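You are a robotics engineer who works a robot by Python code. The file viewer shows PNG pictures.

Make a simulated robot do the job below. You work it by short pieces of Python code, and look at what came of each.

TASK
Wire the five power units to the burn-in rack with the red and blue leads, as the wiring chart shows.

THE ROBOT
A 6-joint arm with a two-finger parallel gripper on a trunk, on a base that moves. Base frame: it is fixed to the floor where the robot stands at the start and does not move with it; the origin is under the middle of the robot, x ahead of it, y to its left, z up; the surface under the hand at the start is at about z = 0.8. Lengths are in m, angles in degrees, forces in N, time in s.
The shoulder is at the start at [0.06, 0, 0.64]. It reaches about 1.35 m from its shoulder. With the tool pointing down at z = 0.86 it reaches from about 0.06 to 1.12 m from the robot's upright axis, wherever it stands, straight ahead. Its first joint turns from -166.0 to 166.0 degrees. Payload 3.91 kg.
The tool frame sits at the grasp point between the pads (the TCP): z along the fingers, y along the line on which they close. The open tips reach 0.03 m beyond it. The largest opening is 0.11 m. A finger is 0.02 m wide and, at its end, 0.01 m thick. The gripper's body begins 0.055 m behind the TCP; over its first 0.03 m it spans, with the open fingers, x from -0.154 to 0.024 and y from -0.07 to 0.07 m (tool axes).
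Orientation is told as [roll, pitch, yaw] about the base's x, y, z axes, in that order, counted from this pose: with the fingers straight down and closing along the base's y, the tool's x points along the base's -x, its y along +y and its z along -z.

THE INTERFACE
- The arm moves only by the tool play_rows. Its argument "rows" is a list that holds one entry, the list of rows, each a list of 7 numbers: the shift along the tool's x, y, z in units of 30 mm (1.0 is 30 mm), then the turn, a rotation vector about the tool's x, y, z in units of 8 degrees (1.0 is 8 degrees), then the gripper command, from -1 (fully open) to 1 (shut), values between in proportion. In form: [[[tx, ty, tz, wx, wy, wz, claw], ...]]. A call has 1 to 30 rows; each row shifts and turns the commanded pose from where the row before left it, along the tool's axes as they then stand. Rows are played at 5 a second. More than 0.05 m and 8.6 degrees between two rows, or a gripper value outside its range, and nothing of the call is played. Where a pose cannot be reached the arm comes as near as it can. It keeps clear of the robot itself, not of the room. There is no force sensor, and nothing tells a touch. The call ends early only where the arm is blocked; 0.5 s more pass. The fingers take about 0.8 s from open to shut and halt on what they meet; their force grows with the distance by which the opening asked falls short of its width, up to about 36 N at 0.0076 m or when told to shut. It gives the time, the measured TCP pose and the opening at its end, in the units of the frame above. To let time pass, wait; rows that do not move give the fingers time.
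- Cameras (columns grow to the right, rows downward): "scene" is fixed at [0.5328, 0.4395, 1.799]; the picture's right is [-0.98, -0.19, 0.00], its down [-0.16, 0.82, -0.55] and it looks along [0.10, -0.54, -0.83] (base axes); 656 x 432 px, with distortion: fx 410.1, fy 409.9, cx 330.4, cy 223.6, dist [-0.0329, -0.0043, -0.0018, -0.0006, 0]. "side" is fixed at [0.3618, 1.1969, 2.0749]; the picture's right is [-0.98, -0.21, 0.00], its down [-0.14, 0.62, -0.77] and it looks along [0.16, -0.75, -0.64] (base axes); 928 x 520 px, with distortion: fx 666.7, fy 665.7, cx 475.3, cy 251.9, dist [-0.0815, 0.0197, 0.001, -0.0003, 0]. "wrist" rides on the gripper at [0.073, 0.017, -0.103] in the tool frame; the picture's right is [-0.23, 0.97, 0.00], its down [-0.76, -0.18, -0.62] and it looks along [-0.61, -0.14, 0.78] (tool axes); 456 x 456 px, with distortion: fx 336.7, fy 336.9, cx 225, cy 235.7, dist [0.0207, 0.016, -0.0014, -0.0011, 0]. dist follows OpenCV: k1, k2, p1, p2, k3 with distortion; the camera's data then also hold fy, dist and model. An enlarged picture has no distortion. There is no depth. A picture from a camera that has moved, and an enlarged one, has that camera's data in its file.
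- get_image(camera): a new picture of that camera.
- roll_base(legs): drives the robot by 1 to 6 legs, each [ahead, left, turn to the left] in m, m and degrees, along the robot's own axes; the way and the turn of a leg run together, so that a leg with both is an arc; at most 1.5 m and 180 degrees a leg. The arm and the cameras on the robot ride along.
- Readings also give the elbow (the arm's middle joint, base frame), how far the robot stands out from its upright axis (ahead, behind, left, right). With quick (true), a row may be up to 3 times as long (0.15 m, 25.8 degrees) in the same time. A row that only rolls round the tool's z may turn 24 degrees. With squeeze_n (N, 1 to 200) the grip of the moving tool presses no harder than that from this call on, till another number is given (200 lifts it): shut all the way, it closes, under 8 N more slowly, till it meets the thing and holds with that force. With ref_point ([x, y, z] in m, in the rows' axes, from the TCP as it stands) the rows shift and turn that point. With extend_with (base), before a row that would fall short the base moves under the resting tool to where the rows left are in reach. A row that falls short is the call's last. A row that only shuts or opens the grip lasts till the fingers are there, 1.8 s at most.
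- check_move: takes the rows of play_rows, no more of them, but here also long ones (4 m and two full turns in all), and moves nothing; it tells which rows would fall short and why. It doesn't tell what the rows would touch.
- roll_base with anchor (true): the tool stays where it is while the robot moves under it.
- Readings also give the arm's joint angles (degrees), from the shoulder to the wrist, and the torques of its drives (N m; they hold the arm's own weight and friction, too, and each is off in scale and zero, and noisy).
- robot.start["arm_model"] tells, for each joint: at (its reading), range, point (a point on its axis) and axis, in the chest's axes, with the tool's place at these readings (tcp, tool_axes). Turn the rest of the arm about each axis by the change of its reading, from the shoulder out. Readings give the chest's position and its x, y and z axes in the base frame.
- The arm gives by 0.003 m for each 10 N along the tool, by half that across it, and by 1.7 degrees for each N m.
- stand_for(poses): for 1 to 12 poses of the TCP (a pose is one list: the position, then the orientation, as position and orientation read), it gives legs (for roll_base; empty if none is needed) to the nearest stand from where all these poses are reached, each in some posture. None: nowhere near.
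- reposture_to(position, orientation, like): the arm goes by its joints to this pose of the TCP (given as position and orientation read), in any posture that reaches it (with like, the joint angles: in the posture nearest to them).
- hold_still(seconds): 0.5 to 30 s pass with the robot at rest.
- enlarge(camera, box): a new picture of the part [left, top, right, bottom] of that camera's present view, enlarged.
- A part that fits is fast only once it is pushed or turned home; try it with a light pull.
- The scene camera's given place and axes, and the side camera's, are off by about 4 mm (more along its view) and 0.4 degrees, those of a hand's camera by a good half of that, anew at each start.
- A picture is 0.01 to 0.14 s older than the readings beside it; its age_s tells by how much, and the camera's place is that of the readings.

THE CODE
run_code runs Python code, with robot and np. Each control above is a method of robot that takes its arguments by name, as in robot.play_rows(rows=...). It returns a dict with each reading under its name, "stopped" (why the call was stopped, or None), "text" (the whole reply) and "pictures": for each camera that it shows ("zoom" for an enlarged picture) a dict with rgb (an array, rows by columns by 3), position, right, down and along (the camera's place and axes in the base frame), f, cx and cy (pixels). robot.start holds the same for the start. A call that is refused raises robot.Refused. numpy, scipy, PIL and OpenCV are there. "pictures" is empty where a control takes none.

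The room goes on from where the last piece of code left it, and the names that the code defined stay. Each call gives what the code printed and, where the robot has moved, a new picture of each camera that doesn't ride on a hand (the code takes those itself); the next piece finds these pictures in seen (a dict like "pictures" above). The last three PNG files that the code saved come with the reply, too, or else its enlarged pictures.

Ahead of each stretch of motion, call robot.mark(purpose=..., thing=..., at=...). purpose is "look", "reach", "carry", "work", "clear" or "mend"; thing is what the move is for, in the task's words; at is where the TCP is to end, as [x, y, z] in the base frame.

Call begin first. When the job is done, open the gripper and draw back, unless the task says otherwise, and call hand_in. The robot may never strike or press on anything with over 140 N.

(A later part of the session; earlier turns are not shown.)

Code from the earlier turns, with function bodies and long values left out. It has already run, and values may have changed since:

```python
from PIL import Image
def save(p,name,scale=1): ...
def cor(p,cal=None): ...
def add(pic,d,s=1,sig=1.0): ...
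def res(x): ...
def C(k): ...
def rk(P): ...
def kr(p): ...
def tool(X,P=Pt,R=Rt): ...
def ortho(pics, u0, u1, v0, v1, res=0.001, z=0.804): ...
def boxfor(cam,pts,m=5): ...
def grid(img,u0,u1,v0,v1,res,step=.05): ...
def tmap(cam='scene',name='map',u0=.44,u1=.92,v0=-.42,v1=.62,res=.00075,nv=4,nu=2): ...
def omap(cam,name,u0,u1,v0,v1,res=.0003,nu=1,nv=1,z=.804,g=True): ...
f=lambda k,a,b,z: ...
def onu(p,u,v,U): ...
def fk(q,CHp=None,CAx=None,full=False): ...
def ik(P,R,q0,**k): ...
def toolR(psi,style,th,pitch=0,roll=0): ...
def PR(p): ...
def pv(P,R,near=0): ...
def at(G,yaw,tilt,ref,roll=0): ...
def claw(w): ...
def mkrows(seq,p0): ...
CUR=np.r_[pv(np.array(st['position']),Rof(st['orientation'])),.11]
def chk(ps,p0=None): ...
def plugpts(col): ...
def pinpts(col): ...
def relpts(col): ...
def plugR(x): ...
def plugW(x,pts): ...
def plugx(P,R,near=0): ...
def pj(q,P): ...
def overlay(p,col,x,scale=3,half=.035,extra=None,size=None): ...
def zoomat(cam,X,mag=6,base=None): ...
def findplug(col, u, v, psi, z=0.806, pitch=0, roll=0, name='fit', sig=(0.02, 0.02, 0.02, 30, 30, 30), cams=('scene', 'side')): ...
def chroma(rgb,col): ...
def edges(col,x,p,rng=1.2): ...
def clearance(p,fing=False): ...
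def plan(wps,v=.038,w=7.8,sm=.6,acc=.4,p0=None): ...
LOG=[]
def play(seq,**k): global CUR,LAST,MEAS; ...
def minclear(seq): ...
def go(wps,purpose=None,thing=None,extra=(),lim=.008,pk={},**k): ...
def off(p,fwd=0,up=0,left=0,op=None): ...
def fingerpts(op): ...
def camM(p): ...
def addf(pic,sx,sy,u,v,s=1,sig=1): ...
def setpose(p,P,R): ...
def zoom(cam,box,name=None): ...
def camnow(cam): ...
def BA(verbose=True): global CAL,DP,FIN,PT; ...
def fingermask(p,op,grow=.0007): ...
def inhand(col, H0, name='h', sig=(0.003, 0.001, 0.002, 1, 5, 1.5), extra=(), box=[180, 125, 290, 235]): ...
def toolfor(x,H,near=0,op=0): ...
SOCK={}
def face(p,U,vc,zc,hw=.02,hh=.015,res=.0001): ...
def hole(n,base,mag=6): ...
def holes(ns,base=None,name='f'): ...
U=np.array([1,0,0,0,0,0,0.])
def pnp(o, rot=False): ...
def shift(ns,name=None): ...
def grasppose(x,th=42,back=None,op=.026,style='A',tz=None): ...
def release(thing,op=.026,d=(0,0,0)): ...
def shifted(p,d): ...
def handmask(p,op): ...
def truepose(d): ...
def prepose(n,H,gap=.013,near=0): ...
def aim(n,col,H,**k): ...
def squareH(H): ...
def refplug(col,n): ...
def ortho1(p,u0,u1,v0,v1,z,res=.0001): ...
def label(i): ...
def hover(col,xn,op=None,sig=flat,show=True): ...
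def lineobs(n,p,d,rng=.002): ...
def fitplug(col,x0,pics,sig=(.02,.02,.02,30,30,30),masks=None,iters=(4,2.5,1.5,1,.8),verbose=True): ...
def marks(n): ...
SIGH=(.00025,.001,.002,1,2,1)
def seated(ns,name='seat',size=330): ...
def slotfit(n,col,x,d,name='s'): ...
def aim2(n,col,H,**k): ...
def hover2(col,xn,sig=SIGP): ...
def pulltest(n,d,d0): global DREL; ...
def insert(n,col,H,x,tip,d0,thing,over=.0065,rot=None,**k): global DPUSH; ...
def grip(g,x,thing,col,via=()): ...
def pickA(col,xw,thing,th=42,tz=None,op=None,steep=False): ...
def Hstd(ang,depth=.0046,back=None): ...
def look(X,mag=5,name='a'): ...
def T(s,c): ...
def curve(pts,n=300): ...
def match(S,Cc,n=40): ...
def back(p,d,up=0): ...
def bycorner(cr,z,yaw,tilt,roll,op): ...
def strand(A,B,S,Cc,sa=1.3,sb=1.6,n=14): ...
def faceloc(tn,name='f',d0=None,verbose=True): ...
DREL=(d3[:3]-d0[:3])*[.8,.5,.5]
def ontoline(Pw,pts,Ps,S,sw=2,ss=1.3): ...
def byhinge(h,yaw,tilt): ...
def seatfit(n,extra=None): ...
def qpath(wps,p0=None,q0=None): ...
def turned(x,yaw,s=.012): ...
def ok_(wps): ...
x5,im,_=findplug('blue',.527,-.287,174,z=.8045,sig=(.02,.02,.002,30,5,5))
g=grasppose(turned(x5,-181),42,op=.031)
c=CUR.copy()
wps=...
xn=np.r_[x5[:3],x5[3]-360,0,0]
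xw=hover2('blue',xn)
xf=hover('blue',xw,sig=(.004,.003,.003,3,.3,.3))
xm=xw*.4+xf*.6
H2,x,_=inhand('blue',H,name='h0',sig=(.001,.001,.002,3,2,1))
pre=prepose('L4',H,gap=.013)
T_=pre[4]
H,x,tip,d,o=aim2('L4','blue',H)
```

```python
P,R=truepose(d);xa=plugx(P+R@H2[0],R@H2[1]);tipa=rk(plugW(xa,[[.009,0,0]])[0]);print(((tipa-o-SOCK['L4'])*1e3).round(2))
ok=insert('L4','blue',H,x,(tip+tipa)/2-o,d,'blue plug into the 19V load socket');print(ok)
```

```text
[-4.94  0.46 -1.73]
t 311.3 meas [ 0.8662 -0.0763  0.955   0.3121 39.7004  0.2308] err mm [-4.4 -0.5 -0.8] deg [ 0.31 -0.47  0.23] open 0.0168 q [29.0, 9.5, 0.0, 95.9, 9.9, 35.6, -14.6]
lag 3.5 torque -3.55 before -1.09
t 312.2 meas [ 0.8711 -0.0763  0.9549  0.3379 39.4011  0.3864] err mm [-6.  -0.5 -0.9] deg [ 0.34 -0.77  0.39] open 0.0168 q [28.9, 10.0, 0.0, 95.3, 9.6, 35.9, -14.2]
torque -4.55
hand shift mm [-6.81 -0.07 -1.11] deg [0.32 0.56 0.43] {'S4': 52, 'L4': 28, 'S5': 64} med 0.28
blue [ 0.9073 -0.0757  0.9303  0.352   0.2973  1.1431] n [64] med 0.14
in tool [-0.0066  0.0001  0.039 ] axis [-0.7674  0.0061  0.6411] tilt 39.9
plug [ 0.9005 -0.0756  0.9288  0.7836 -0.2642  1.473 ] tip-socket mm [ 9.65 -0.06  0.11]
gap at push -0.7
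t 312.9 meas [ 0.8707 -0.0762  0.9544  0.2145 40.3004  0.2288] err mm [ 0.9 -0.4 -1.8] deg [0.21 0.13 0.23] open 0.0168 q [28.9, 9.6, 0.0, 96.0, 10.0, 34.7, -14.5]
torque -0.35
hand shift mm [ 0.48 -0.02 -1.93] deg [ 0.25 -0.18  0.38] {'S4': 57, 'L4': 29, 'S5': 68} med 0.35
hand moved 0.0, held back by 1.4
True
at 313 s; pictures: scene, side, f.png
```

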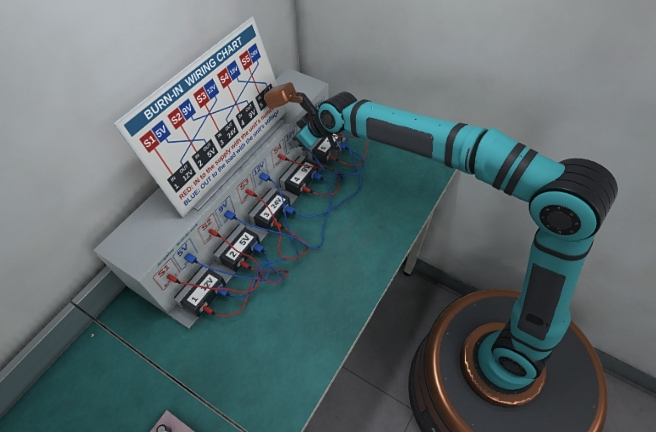

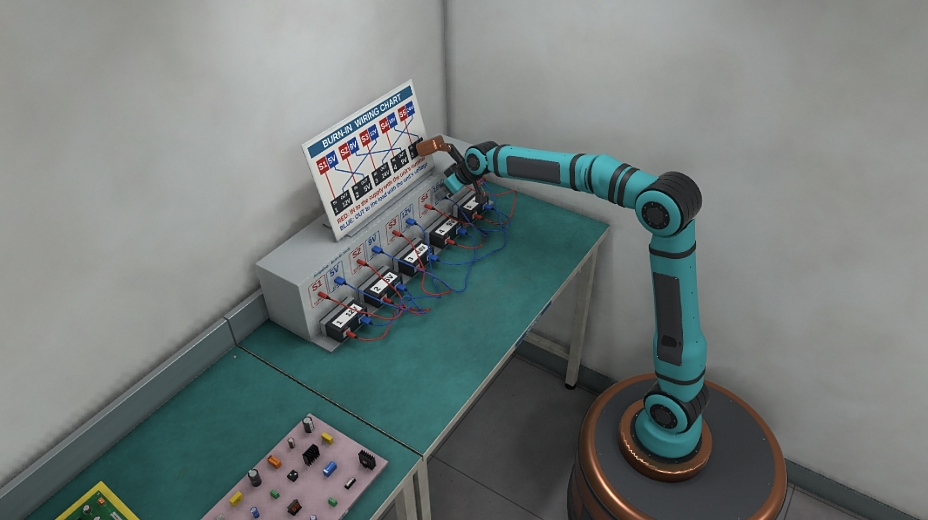

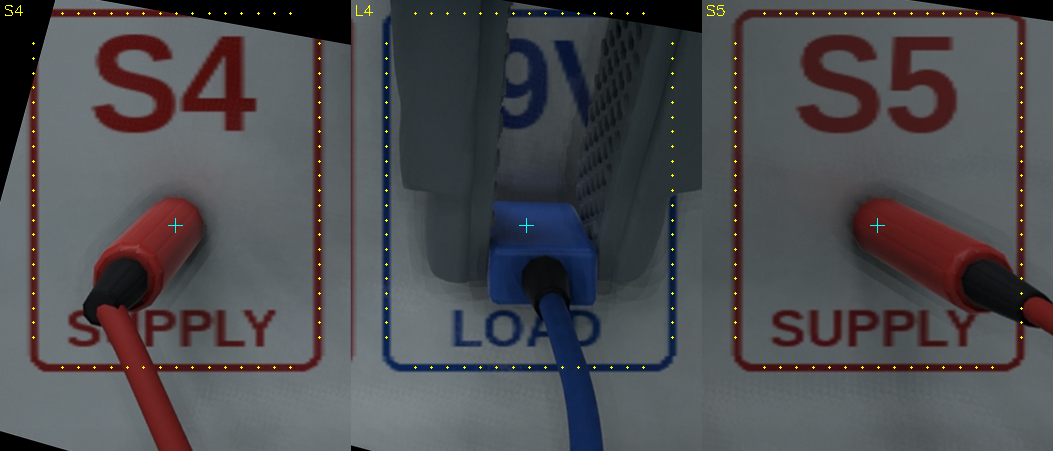

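```python
release('blue plug in the 19V load socket',op=.03,d=DREL);c=CUR.copy()
go([off(c,-.025,.03),[.74,-.085,1.04,0,36,0,.06],[.57,-.10,1.08,0,28,0,.10]],'clear','the wired rack',w=8.3,sm=1.2)
for nm,ns in [('s1',['I1','I2','I3','I4','I5','S1','S2','S3','S4','S5']),('s2',['O1','O2','O3','O4','O5','L1','L2','L3','L4','L5'])]:
    ims=[]
    for n in ns:
        x_,im=seatfit(n);col='red' if n[0] in 'IS' else 'blue';xs=np.r_[SOCK[n],0,0,0]
        ims.append(np.vstack([overlay(zoomat(c_,kr(xs[:3])),col,xs,half=.03,size=280) for c_ in ['scene','side']]))
    save(np.vstack([np.hstack(ims[5:]),np.hstack(ims[:5])]),nm+'.png')
```

```text
t 313.7 meas [ 0.8708 -0.0761  0.9544  0.2145 40.3004  0.2288] err mm [-0.1 -0.3 -1.7] deg [0.21 0.13 0.23] open 0.0297 q [28.9, 9.6, 0.0, 95.9, 10.0, 34.7, -14.6]
11 rows {'table': 0.183, 'wall': 0.228, 'units': 0.126, 'rack': 0.045, 'chart': 0.026} {'table': 0.1359, 'units': 0.0789, 'rack': 0.0118}
t 316.5 meas [ 0.569  -0.102   1.0789  0.2623 28.2003  0.2644] err mm [-1.  -2.  -1.1] deg [0.26 0.2  0.26] open 0.0996 q [37.4, -15.7, 0.0, 106.6, 9.3, 62.2, -19.4]
I1 off mm [-0.45 -0.31 -0.28] deg [ 1.7 -0.5  0. ]
I2 off mm [ 0.59 -0.4  -0.34] deg [-0.1 -1.  -0. ]
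I3 off mm [ 0.26 -0.82 -0.69] deg [-1.4 -2.2 -0. ]
I4 off mm [ 0.2  -0.59 -0.45] deg [-0.9 -1.2 -0. ]
I5 off mm [ 0.21 -0.52 -0.12] deg [-1.4 -1.7 -0. ]
S1 off mm [ 0.45 -0.5  -0.7 ] deg [ 1.3 -1.5  0. ]
S2 off mm [ 0.68 -0.37 -0.43] deg [-1.8 -2.5 -0. ]
S3 off mm [ 0.22 -0.42 -0.68] deg [-2.3 -1.4  0. ]
S4 off mm [ 0.53 -0.72 -0.59] deg [-2.9 -3.6  0. ]
S5 off mm [ 0.47 -1.15 -0.71] deg [-3.8 -3.3 -0. ]
O1 off mm [-0.34  0.53  0.52] deg [-0.8 -0.9 -1.2]
O2 off mm [-0.22  0.46  0.38] deg [-0.8 -2.9 -0.6]
O3 off mm [0.03 0.12 0.47] deg [ 0.4 -0.2 -0.1]
O4 off mm [-0.3  -0.03  0.29] deg [-1.5 -1.5 -2.4]
O5 off mm [ 0.25 -0.68 -0.87] deg [-1.5 -1.5 -2.3]
L1 off mm [ 0.43 -0.1  -0.88] deg [-0.9 -3.9 -2.4]
L2 off mm [0.49 0.39 0.18] deg [0.4 0.8 4.8]
L3 off mm [ 0.64 -0.32 -0.13] deg [0.6 1.1 5.3]
L4 off mm [ 0.55 -0.53 -0.2 ] deg [ 0.5 -0.3  5.8]
L5 off mm [ 0.63 -0.91 -0.52] deg [-0.1  0.3  3.9]
at 316 s; pictures: scene, side, s1.png, s2.png
```

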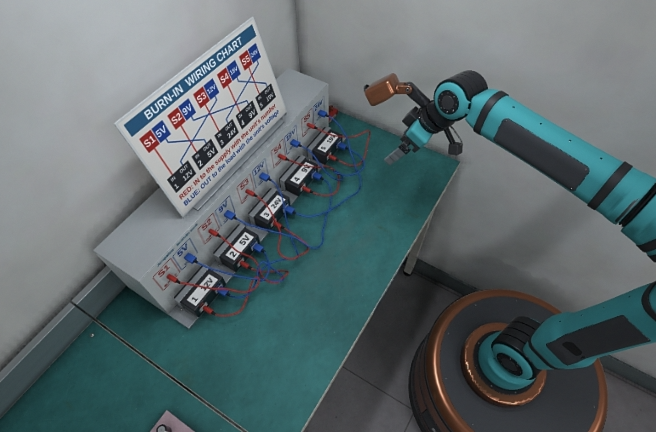

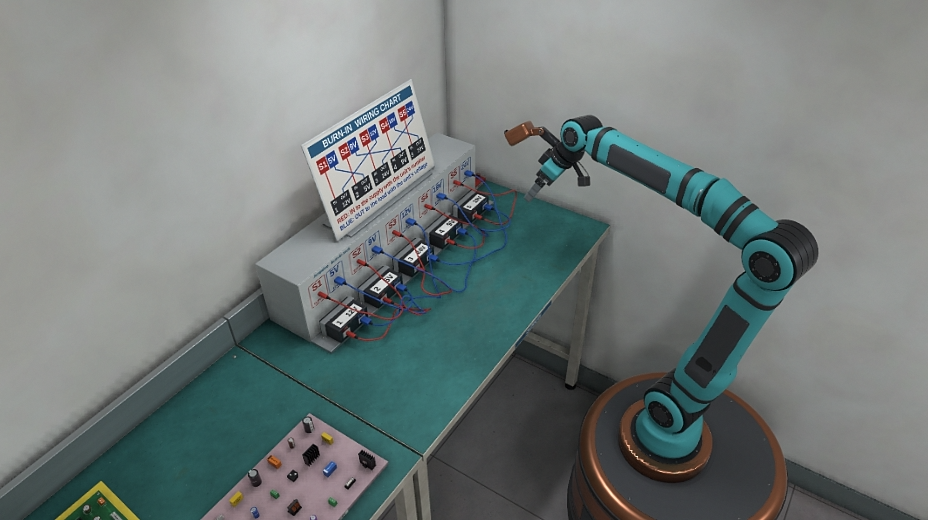

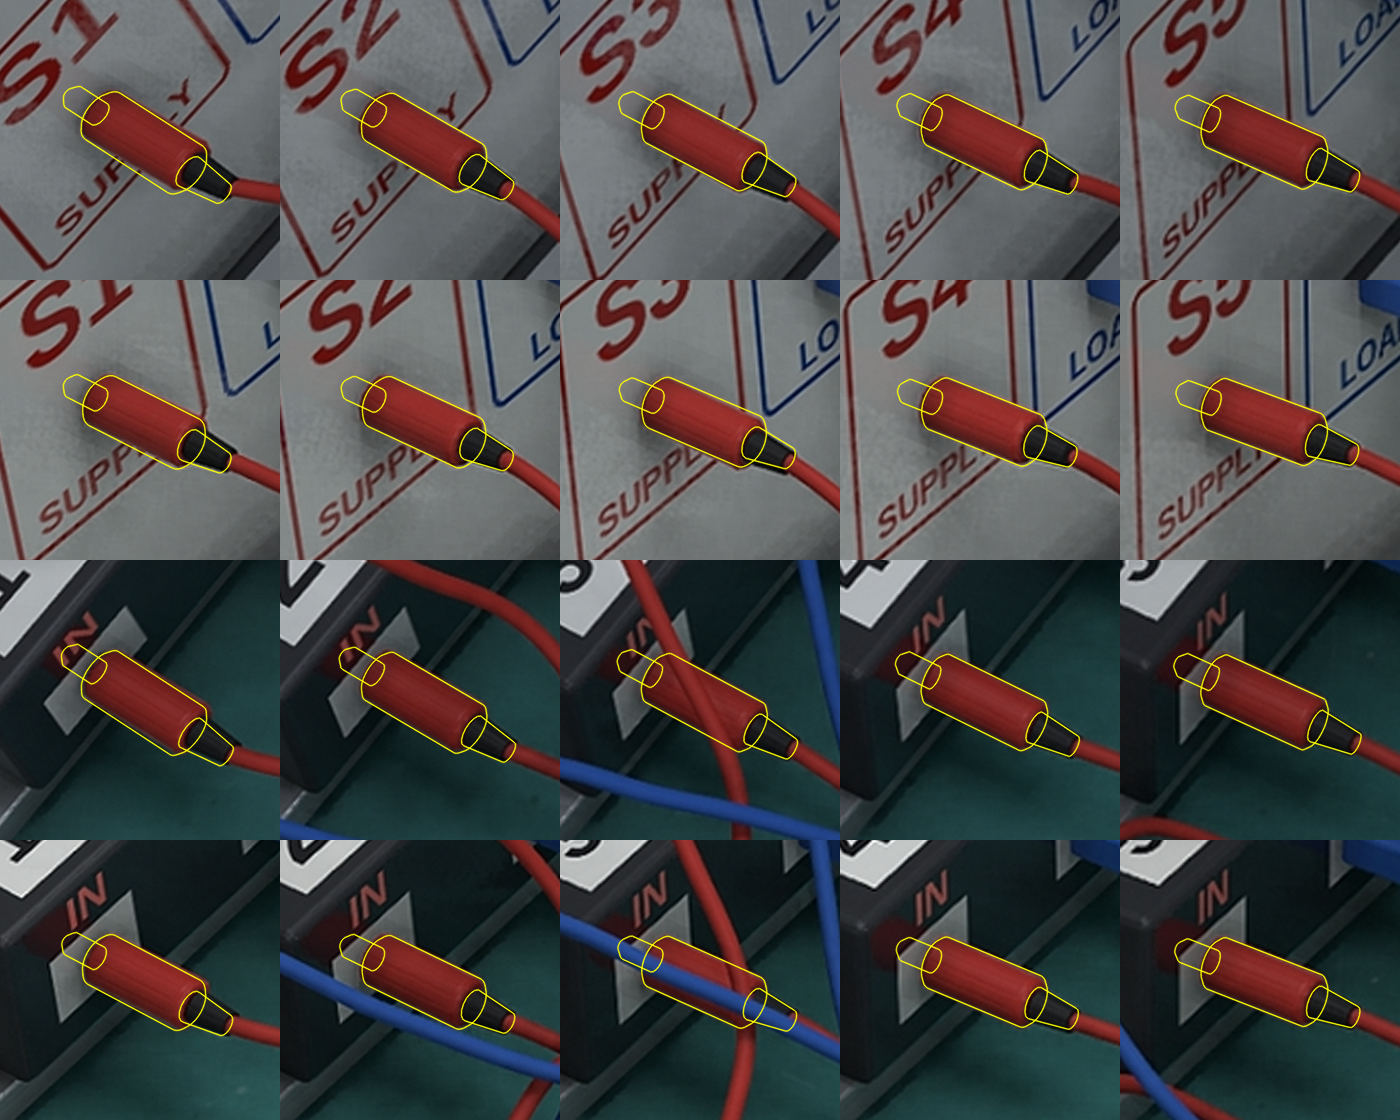

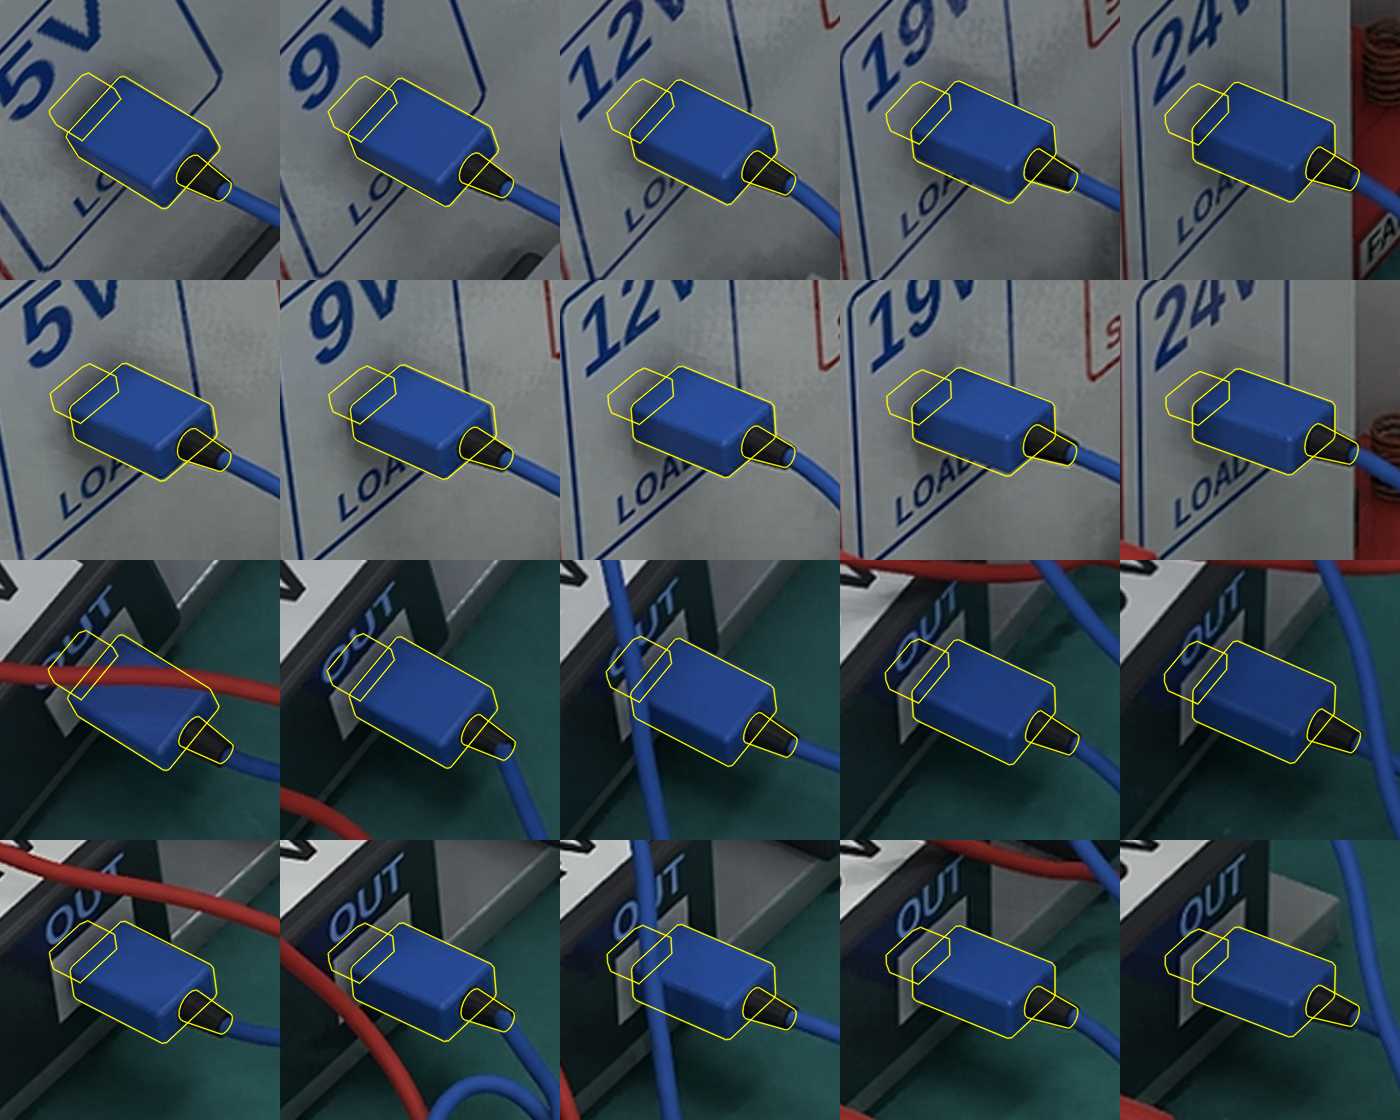

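```python
H=Hstd(38,.0057,back=.02*np.cos(np.radians(38))+.004);g=prepose('I1',H,gap=0);g[6]=.026;print(g,clearance(g),clearance(g,True))
go([[.66,.20,1.04,0,33,0,.05],[.745,.425,.955,0,38,0,.026],off(g,-.022,.035),off(g,-.012,.016)],'mend','red plug in unit 1 IN, after the tug',w=8.3,sm=1.2)
d0=faceloc('I1');z=shifted(zoomat('wrist',kr(SOCK['I1']+[-.013,0,0]),4),d0);m_=fingermask(zoomat('wrist',kr(SOCK['I1']+[-.013,0,0]),4),LAST['opening']);z['cam']='none'
xs=fitplug('red',np.r_[SOCK['I1'],0,0,0],[z],(.003,.0003,.0003,10,10,10),masks=[m_],iters=(2,1.5,1,.8));print((xs[:3]-SOCK['I1'])*1e3);save(overlay(z,'red',xs,half=.02,size=600),'h.png')
save(robot.get_image(camera='wrist')['pictures']['wrist'],'w.png',2)
```

```text
[ 0.7945  0.4366  0.8527  0.     38.      0.      0.026 ] {'table': 0.07461858407030264, 'wall': 0.7646, 'units': 0.0538134042176438, 'rack': 0.02279585744220869, 'chart': 0.05159999999999998} {'table': 0.02289999999999992, 'wall': 0.7936000000000001, 'units': 0.0031999999999997586, 'rack': 0.07819999999999983, 'chart': 0.11968212087605601}
19 rows {'table': 0.091, 'wall': 0.242, 'units': 0.07, 'rack': 0.035, 'chart': 0.067} {'table': 0.0389, 'units': 0.0152, 'rack': 0.0902}
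t 321.4 meas [ 0.7793  0.4352  0.8685  0.2433 37.9002  0.1578] err mm [-3.2 -1.4 -0.2] deg [ 0.24 -0.1   0.16] open 0.0266 q [-14.1, 15.1, 0.0, 97.4, -33.0, 39.4, 55.3]
hand shift mm [-3.6  -0.27 -1.07] deg [0.12 0.11 0.13] {'I1': 27, 'O1': 23} med 0.12
red [ 0.8226  0.4365  0.8288  1.1674 -0.4477  0.    ] n [62] med 0.3
[-2.1514 -0.0656  0.2351]
at 321 s; pictures: scene, side, f.png, h.png, w.png
```

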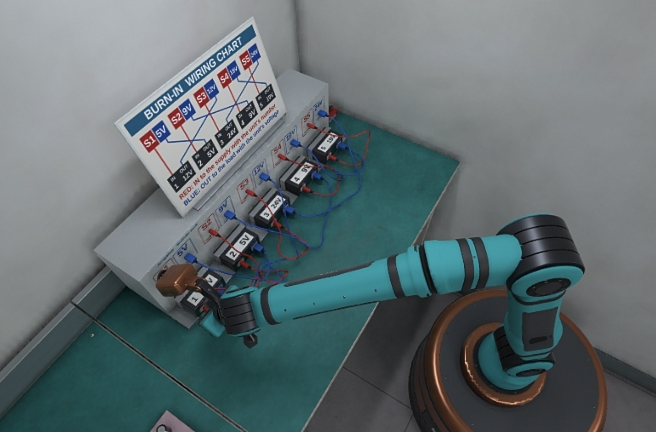

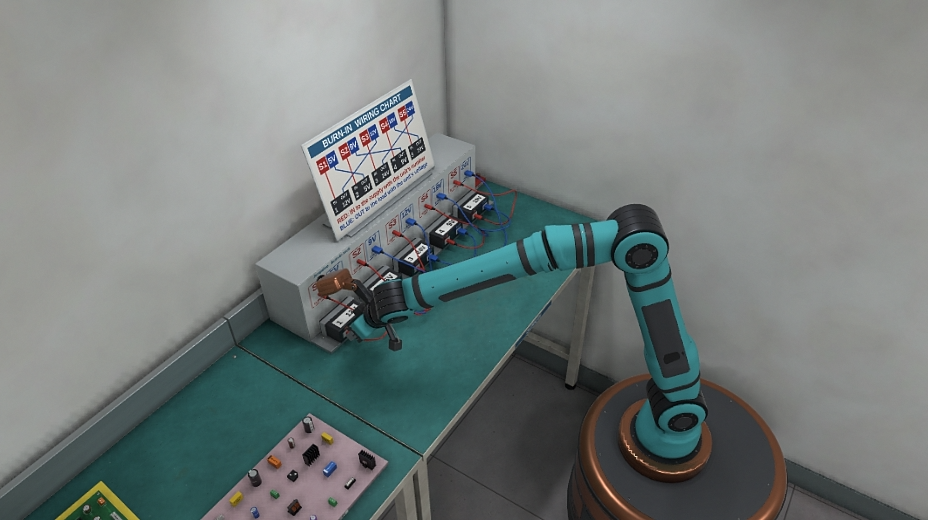

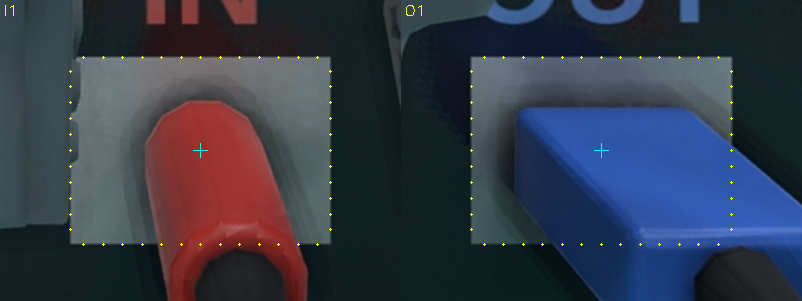

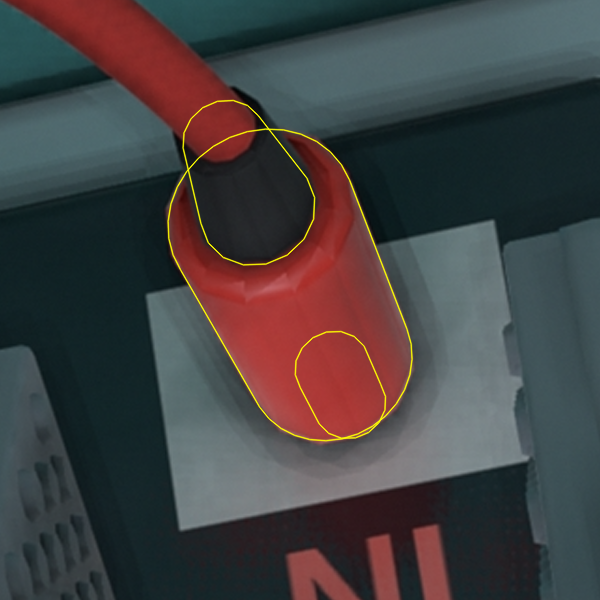

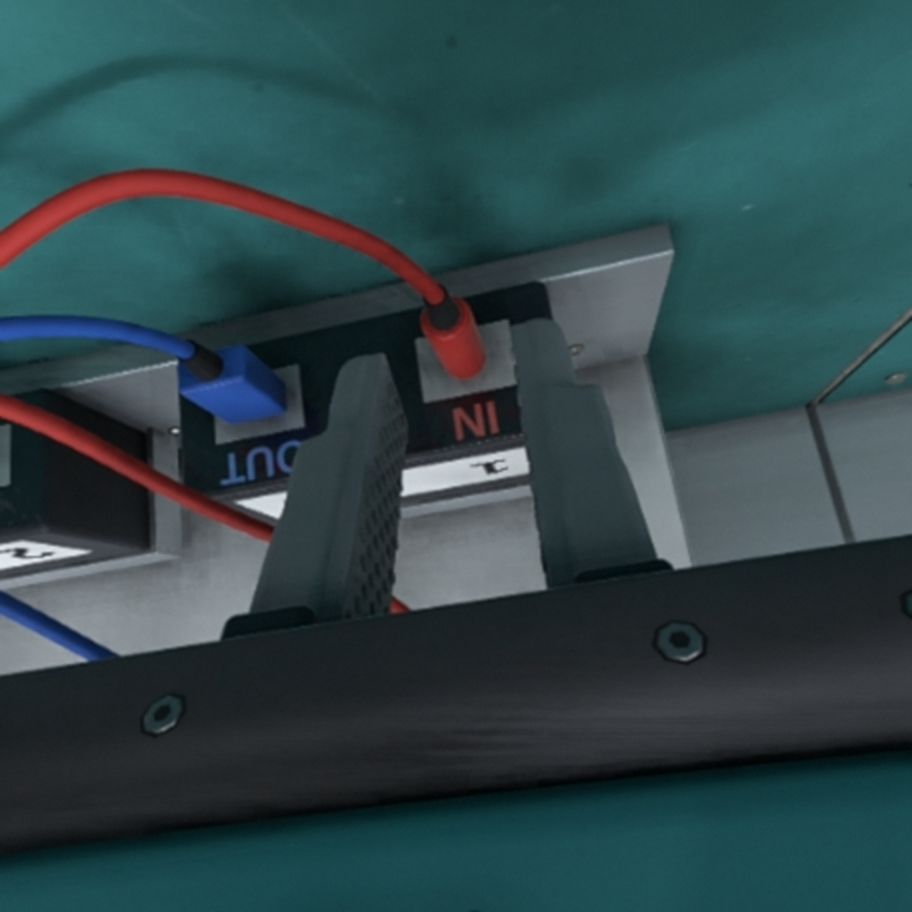

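```python
print(np.round(CUR,4), np.round(MEAS,4) if MEAS is not None else None)
print(g, d0)
p=robot.get_image(camera='wrist')
save(p['pictures']['wrist'],'w.png',2)
```

```text
[ 0.7825  0.4366  0.8687  0.     38.      0.      0.026 ] [ 0.7793  0.4352  0.8685  0.2433 37.9002  0.1578]
[ 0.7945  0.4366  0.8527  0.     38.      0.      0.026 ] [-0.0036 -0.0003 -0.0011  0.1186  0.1072  0.1263]
at 321 s; pictures: w.png
```

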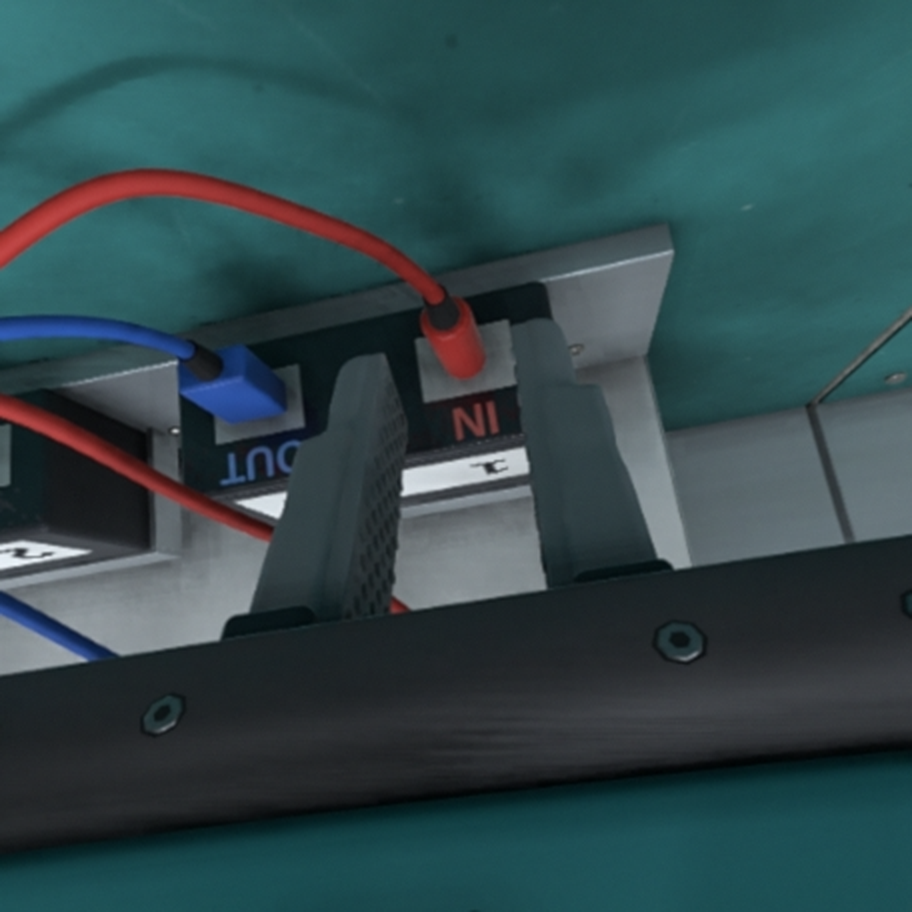

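```python
gg=np.array(g,float);gg[:3]-=d0[:3];gg[0]-=.0015
seq=plan([gg],v=.012);print(minclear(seq))
robot.mark(purpose='mend',thing='red plug in unit 1 IN',at=[float(a) for a in kr(gg[:3])])
play(np.vstack([seq,np.r_[gg[:6],0]]))
H2,x2,tip2,dg=aim('I1','red',H,sig=SIGH)
print('true hand',CUR[:3]+dg[:3],'d',dg,'gap',(SOCK['I1'][0]-x2[0])*1e3, 'torques',LOG[-1][4])
```

```text
({'table': 0.076, 'wall': 0.765, 'units': 0.055, 'rack': 0.021, 'chart': 0.052}, {'table': 0.024, 'units': 0.0011, 'rack': 0.0761})
t 323.0 meas [ 0.7938  0.4372  0.8545  0.1818 37.8     0.079 ] err mm [-2.8  0.3  0.7] deg [ 0.18 -0.2   0.08] open 0.01 q [-13.5, 16.6, 0.0, 96.8, -33.3, 38.5, 55.3]
hand shift mm [-3.12 -0.14 -0.84] deg [0.01 0.05 0.06] {'I1': 2, 'O1': 29} med 0.07
red [ 0.8269  0.4367  0.8295 -0.9418  0.6846 -0.    ] n [34] med 0.41
in tool [-0.009  -0.0001  0.0378] axis [-0.7952 -0.0164  0.6061] tilt 37.3
plug [ 0.8238  0.4366  0.8287 -0.8866  0.6321  0.005 ] tip-socket mm [ 7.99 -0.1   0.16]
true hand [0.7934 0.4367 0.8529] d [-0.0031 -0.0001 -0.0008  0.0058  0.0524  0.0553] gap 1.0045914510202758 torques [1.58, -39.48, -1.61, -24.17, -0.69, -0.68, 0.13]
at 323 s; pictures: scene, side, f.png, h.png
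```

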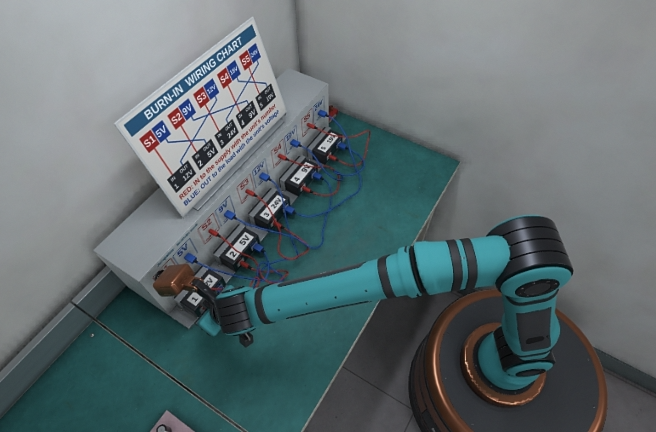

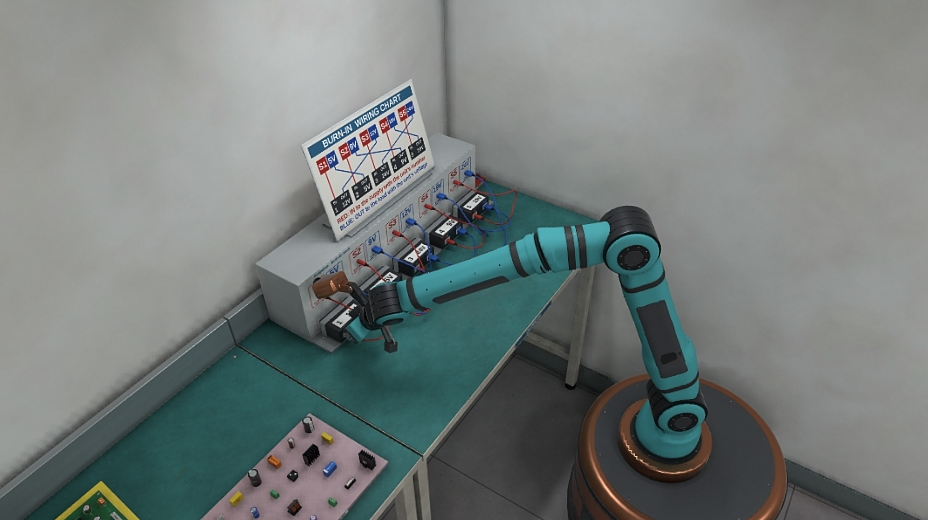

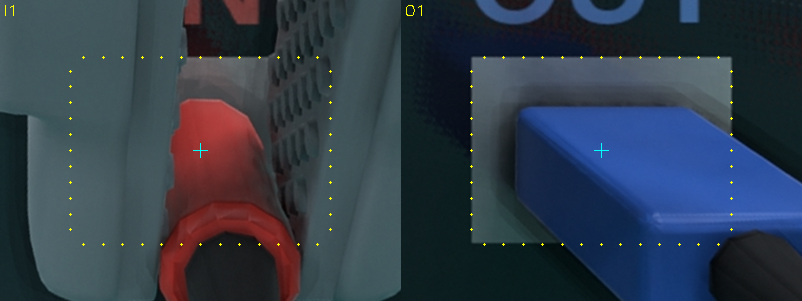

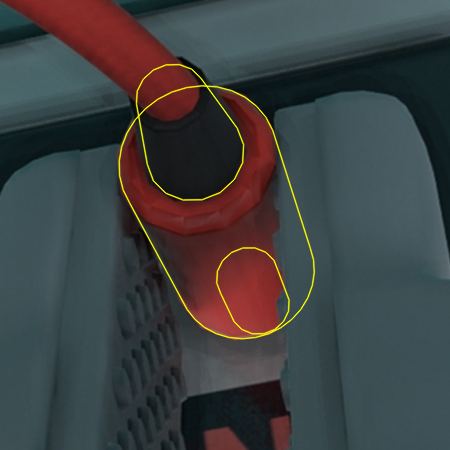

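```python
c=CUR.copy();u0=c[0]+dg[0]
robot.mark(purpose='mend',thing='red plug in unit 1 IN',at=[float(a) for a in kr((c+U*.001)[:3])])
play([c+U*a for a in (.0015,.0038,.006,.0075)]);print('torques',LOG[-1][4])
H3,x3,tip3,dp=aim('I1','red',H2,sig=SIGH)
print('true hand',CUR[:3]+dp[:3],'moved',(CUR[0]+dp[0]-u0)*1e3,'d',dp,'gap',(SOCK['I1'][0]-x3[0])*1e3)
```

```text
t 324.1 meas [ 0.795   0.4359  0.854   0.0603 37.     -0.0799] err mm [-9.  -1.   0.2] deg [ 0.06 -1.   -0.08] open 0.01 q [-13.3, 17.0, 0.0, 96.0, -32.1, 39.4, 54.1]
torques [6.86, -37.66, -1.47, -31.16, -2.27, -3.56, 0.06]
hand shift mm [-9.94 -0.17 -0.15] deg [-0.09  0.89  0.11] {'I1': 2, 'O1': 30} med 0.05
red [ 0.8344  0.4367  0.8295 -0.9603  0.6065 -0.    ] n [32] med 0.34
in tool [-0.009  -0.0002  0.0378] axis [-0.7944 -0.0168  0.6072] tilt 37.4
plug [ 0.8245  0.4366  0.8288 -0.8463 -0.2833 -0.1066] tip-socket mm [ 8.69 -0.15  0.2 ]
true hand [0.7941 0.4367 0.8536] moved 0.6795922913996888 d [-0.0099 -0.0002 -0.0001 -0.0926  0.8914  0.1137] gap 0.31266375417060566
at 324 s; pictures: scene, side, f.png, h.png
```

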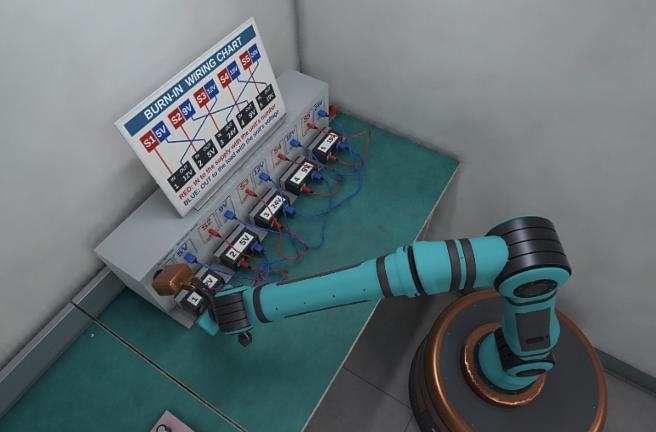

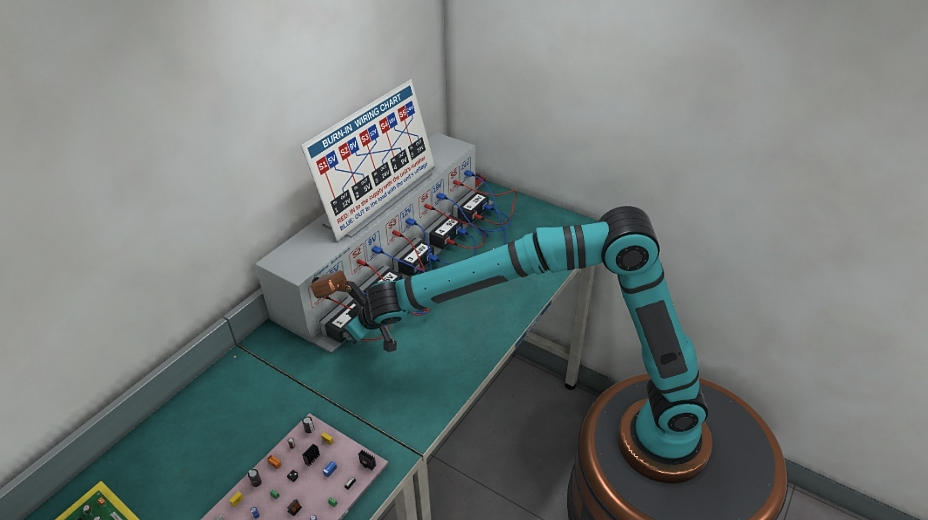

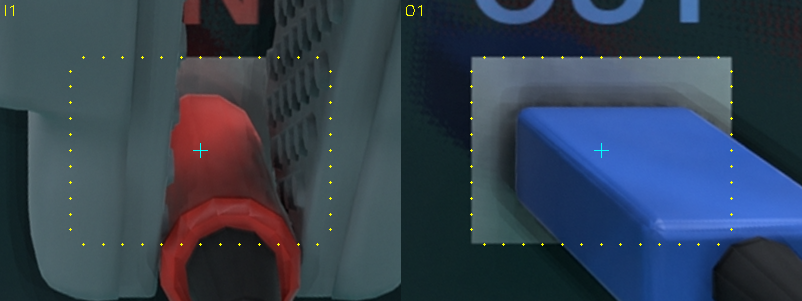

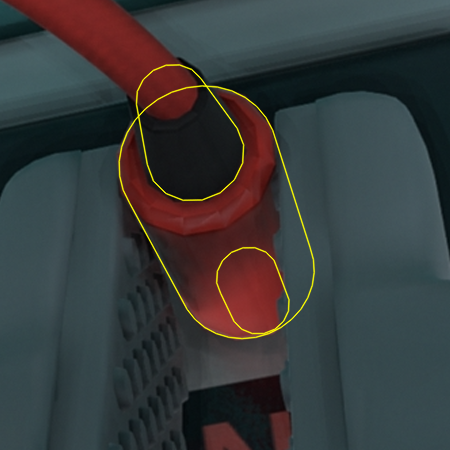

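```python
ok=pulltest('I1',dp,dg);print(ok,DREL,LOG[-1][4])
H4,x4,tip4,dq=aim('I1','red',H3,sig=SIGH);print('gap',(SOCK['I1'][0]-x4[0])*1e3,'true hand',CUR[:3]+dq[:3])
```

```text
t 324.7 meas [ 0.7947  0.4358  0.8544  0.1433 37.9002  0.1578] err mm [-1.1 -1.1  0.3] deg [ 0.14 -0.1   0.16] open 0.01 q [-13.5, 16.6, 0.0, 96.8, -33.4, 38.3, 55.4]
torque 0.23
hand shift mm [-1.44 -0.28 -1.05] deg [0.05 0.14 0.11] {'I1': 2, 'O1': 30} med 0.07
hand moved 0.3, held back by 1.7
True [ 0.0013 -0.0001 -0.0001] [0.55, -38.94, -1.57, -22.15, 0.17, 0.23, -0.22]
hand shift mm [-1.45 -0.28 -1.05] deg [0.05 0.14 0.11] {'I1': 2, 'O1': 30} med 0.07
red [ 0.8262  0.4367  0.8298 -0.9034  0.6114 -0.    ] n [33] med 0.33
in tool [-0.009  -0.0001  0.0379] axis [-0.7944 -0.0158  0.6071] tilt 37.4
plug [ 0.8248  0.4365  0.8287 -0.7906  0.466   0.0451] tip-socket mm [ 8.95 -0.23  0.15]
gap 0.04864132427151446 true hand [0.7944 0.4366 0.8531]
at 325 s; pictures: scene, side, f.png, h.png
```

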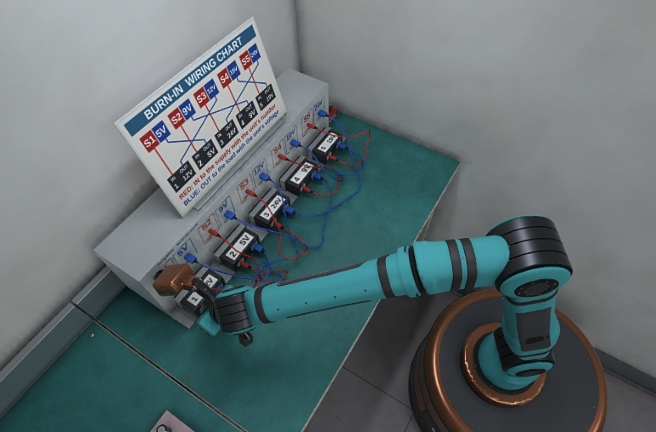

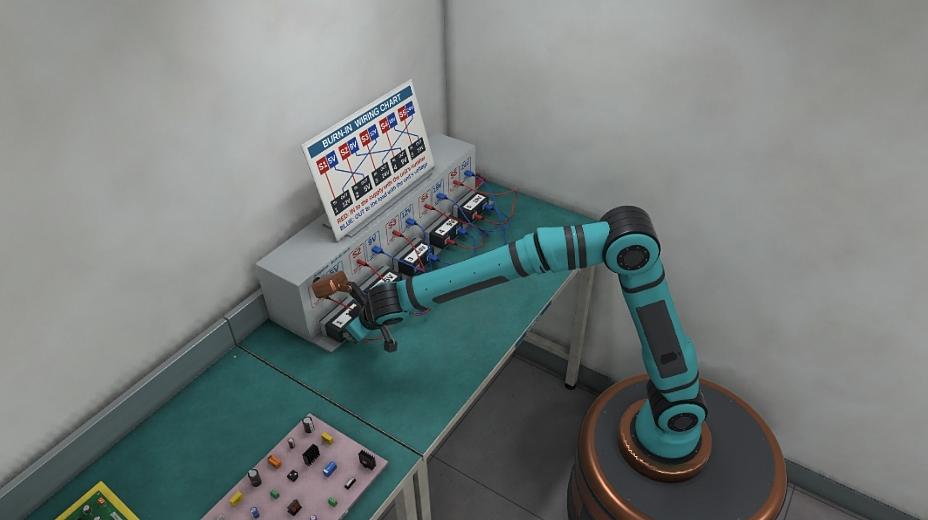

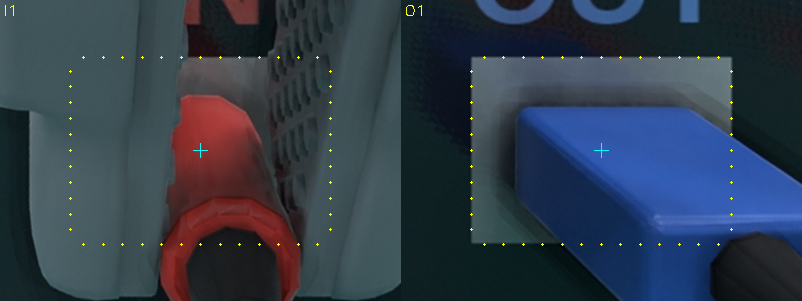

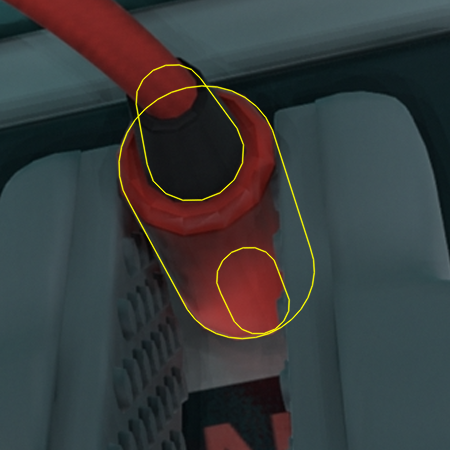

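```python
print(H)
for i,l in enumerate(LOG):
    if abs(l[0][1]-.4386)<.006 and l[0][2]>.92 and l[0][0]>.82: print(i,l[0].round(4),l[1].round(4),l[2],l[3])
save(zoomat('scene',kr(SOCK['S1']-[.03,0,0])),'a.png');save(zoomat('side',kr(SOCK['S1']-[.03,0,0])),'b.png')
```

```text
(array([-0.0091,  0.    ,  0.0377]), array([[-0.788 ,  0.    , -0.6157],
       [ 0.    ,  1.    ,  0.    ],
       [ 0.6157,  0.    , -0.788 ]]))
70 [ 0.8573  0.4386  0.952   0.     42.      0.      0.    ] [ 0.8543  0.4391  0.9528  0.2205 41.9     0.    ] 0.0102 [-11.6, 18.6, 0.0, 84.4, -30.8, 43.8, 48.2]
71 [ 0.8737  0.4366  0.9532  0.     40.7     0.      0.    ] [ 0.8666  0.4372  0.9543  0.2558 40.3    -0.0763] 0.0102 [-10.9, 20.0, 0.0, 81.8, -28.1, 45.6, 45.3]
72 [ 0.8802  0.4366  0.9532  0.     40.7     0.      0.    ] [ 0.871   0.4375  0.9554  0.0644 39.8007 -0.3073] 0.0102 [-10.7, 20.5, 0.0, 80.9, -27.4, 46.3, 44.5]
73 [ 0.8718  0.4368  0.9539  0.     40.7     0.      0.    ] [ 0.8704  0.4371  0.9543  0.4861 41.      0.0755] 0.0102 [-10.8, 20.0, 0.0, 82.0, -28.6, 44.7, 45.6]
74 [ 0.8728  0.4369  0.9539  0.     40.7     0.      0.026 ] [ 0.8694  0.4359  0.9549  0.0249 40.7004 -0.2274] 0.0264 [-10.9, 20.1, 0.0, 81.7, -28.8, 45.6, 45.9]
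at 325 s; pictures: a.png, b.png
```

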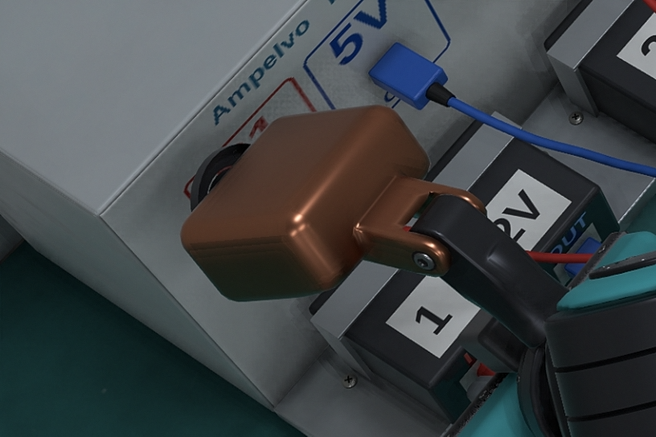

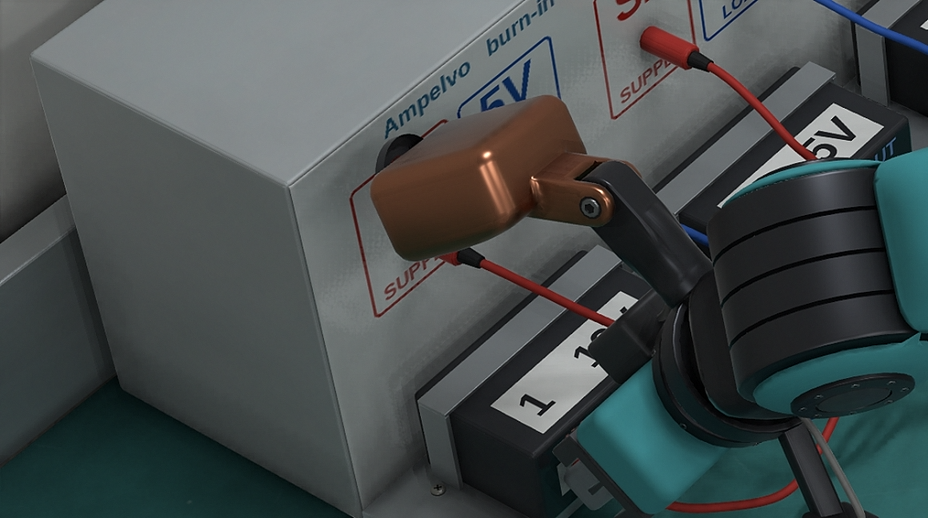

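```python
release('red plug in unit 1 IN',op=.026,d=DREL)
H=Hstd(40,.0057,back=.02*np.cos(np.radians(40))+.003+.004)
g=np.array(prepose('S1',H,0),float);g=np.r_[g[:6],.026];print(g)
c=CUR.copy();hv=off(g,-.012,.016);hv[0]+=.002
go([off(c,-.014,.022),[.785,.4376,.94,0,39,0,.026],[.83,.4386,.992,0,40,0,.026],hv],'mend','red plug in supply S1',w=8.3,sm=1.0)
d0=faceloc('S1')
p=robot.get_image(camera='wrist');save(p['pictures']['wrist'],'w.png',2)
```

```text
t 325.4 meas [ 0.793   0.435   0.8542  0.0822 38.1     0.0787] err mm [-4.1 -1.8  0.2] deg [0.08 0.1  0.08] open 0.0266 q [-13.5, 16.5, 0.0, 97.1, -33.8, 38.1, 55.7]
[ 0.8659  0.4386  0.9524  0.     40.      0.      0.026 ]
6 rows {'table': 0.09, 'wall': 0.765, 'units': 0.069, 'rack': 0.024, 'chart': 0.053} {'table': 0.0384, 'units': 0.0041, 'rack': 0.0162}
t 327.2 meas [ 0.8506  0.4392  0.9672  0.349  40.0002  0.1532] err mm [-5.2  0.6 -1.2] deg [0.35 0.   0.15] open 0.0266 q [-11.5, 18.6, 0.0, 82.4, -27.7, 46.7, 45.3]
hand shift mm [-5.42  0.82 -1.39] deg [ 0.06 -0.26  0.18] {'S1': 33, 'L1': 46} med 0.16
at 327 s; pictures: scene, side, f.png, w.png
```

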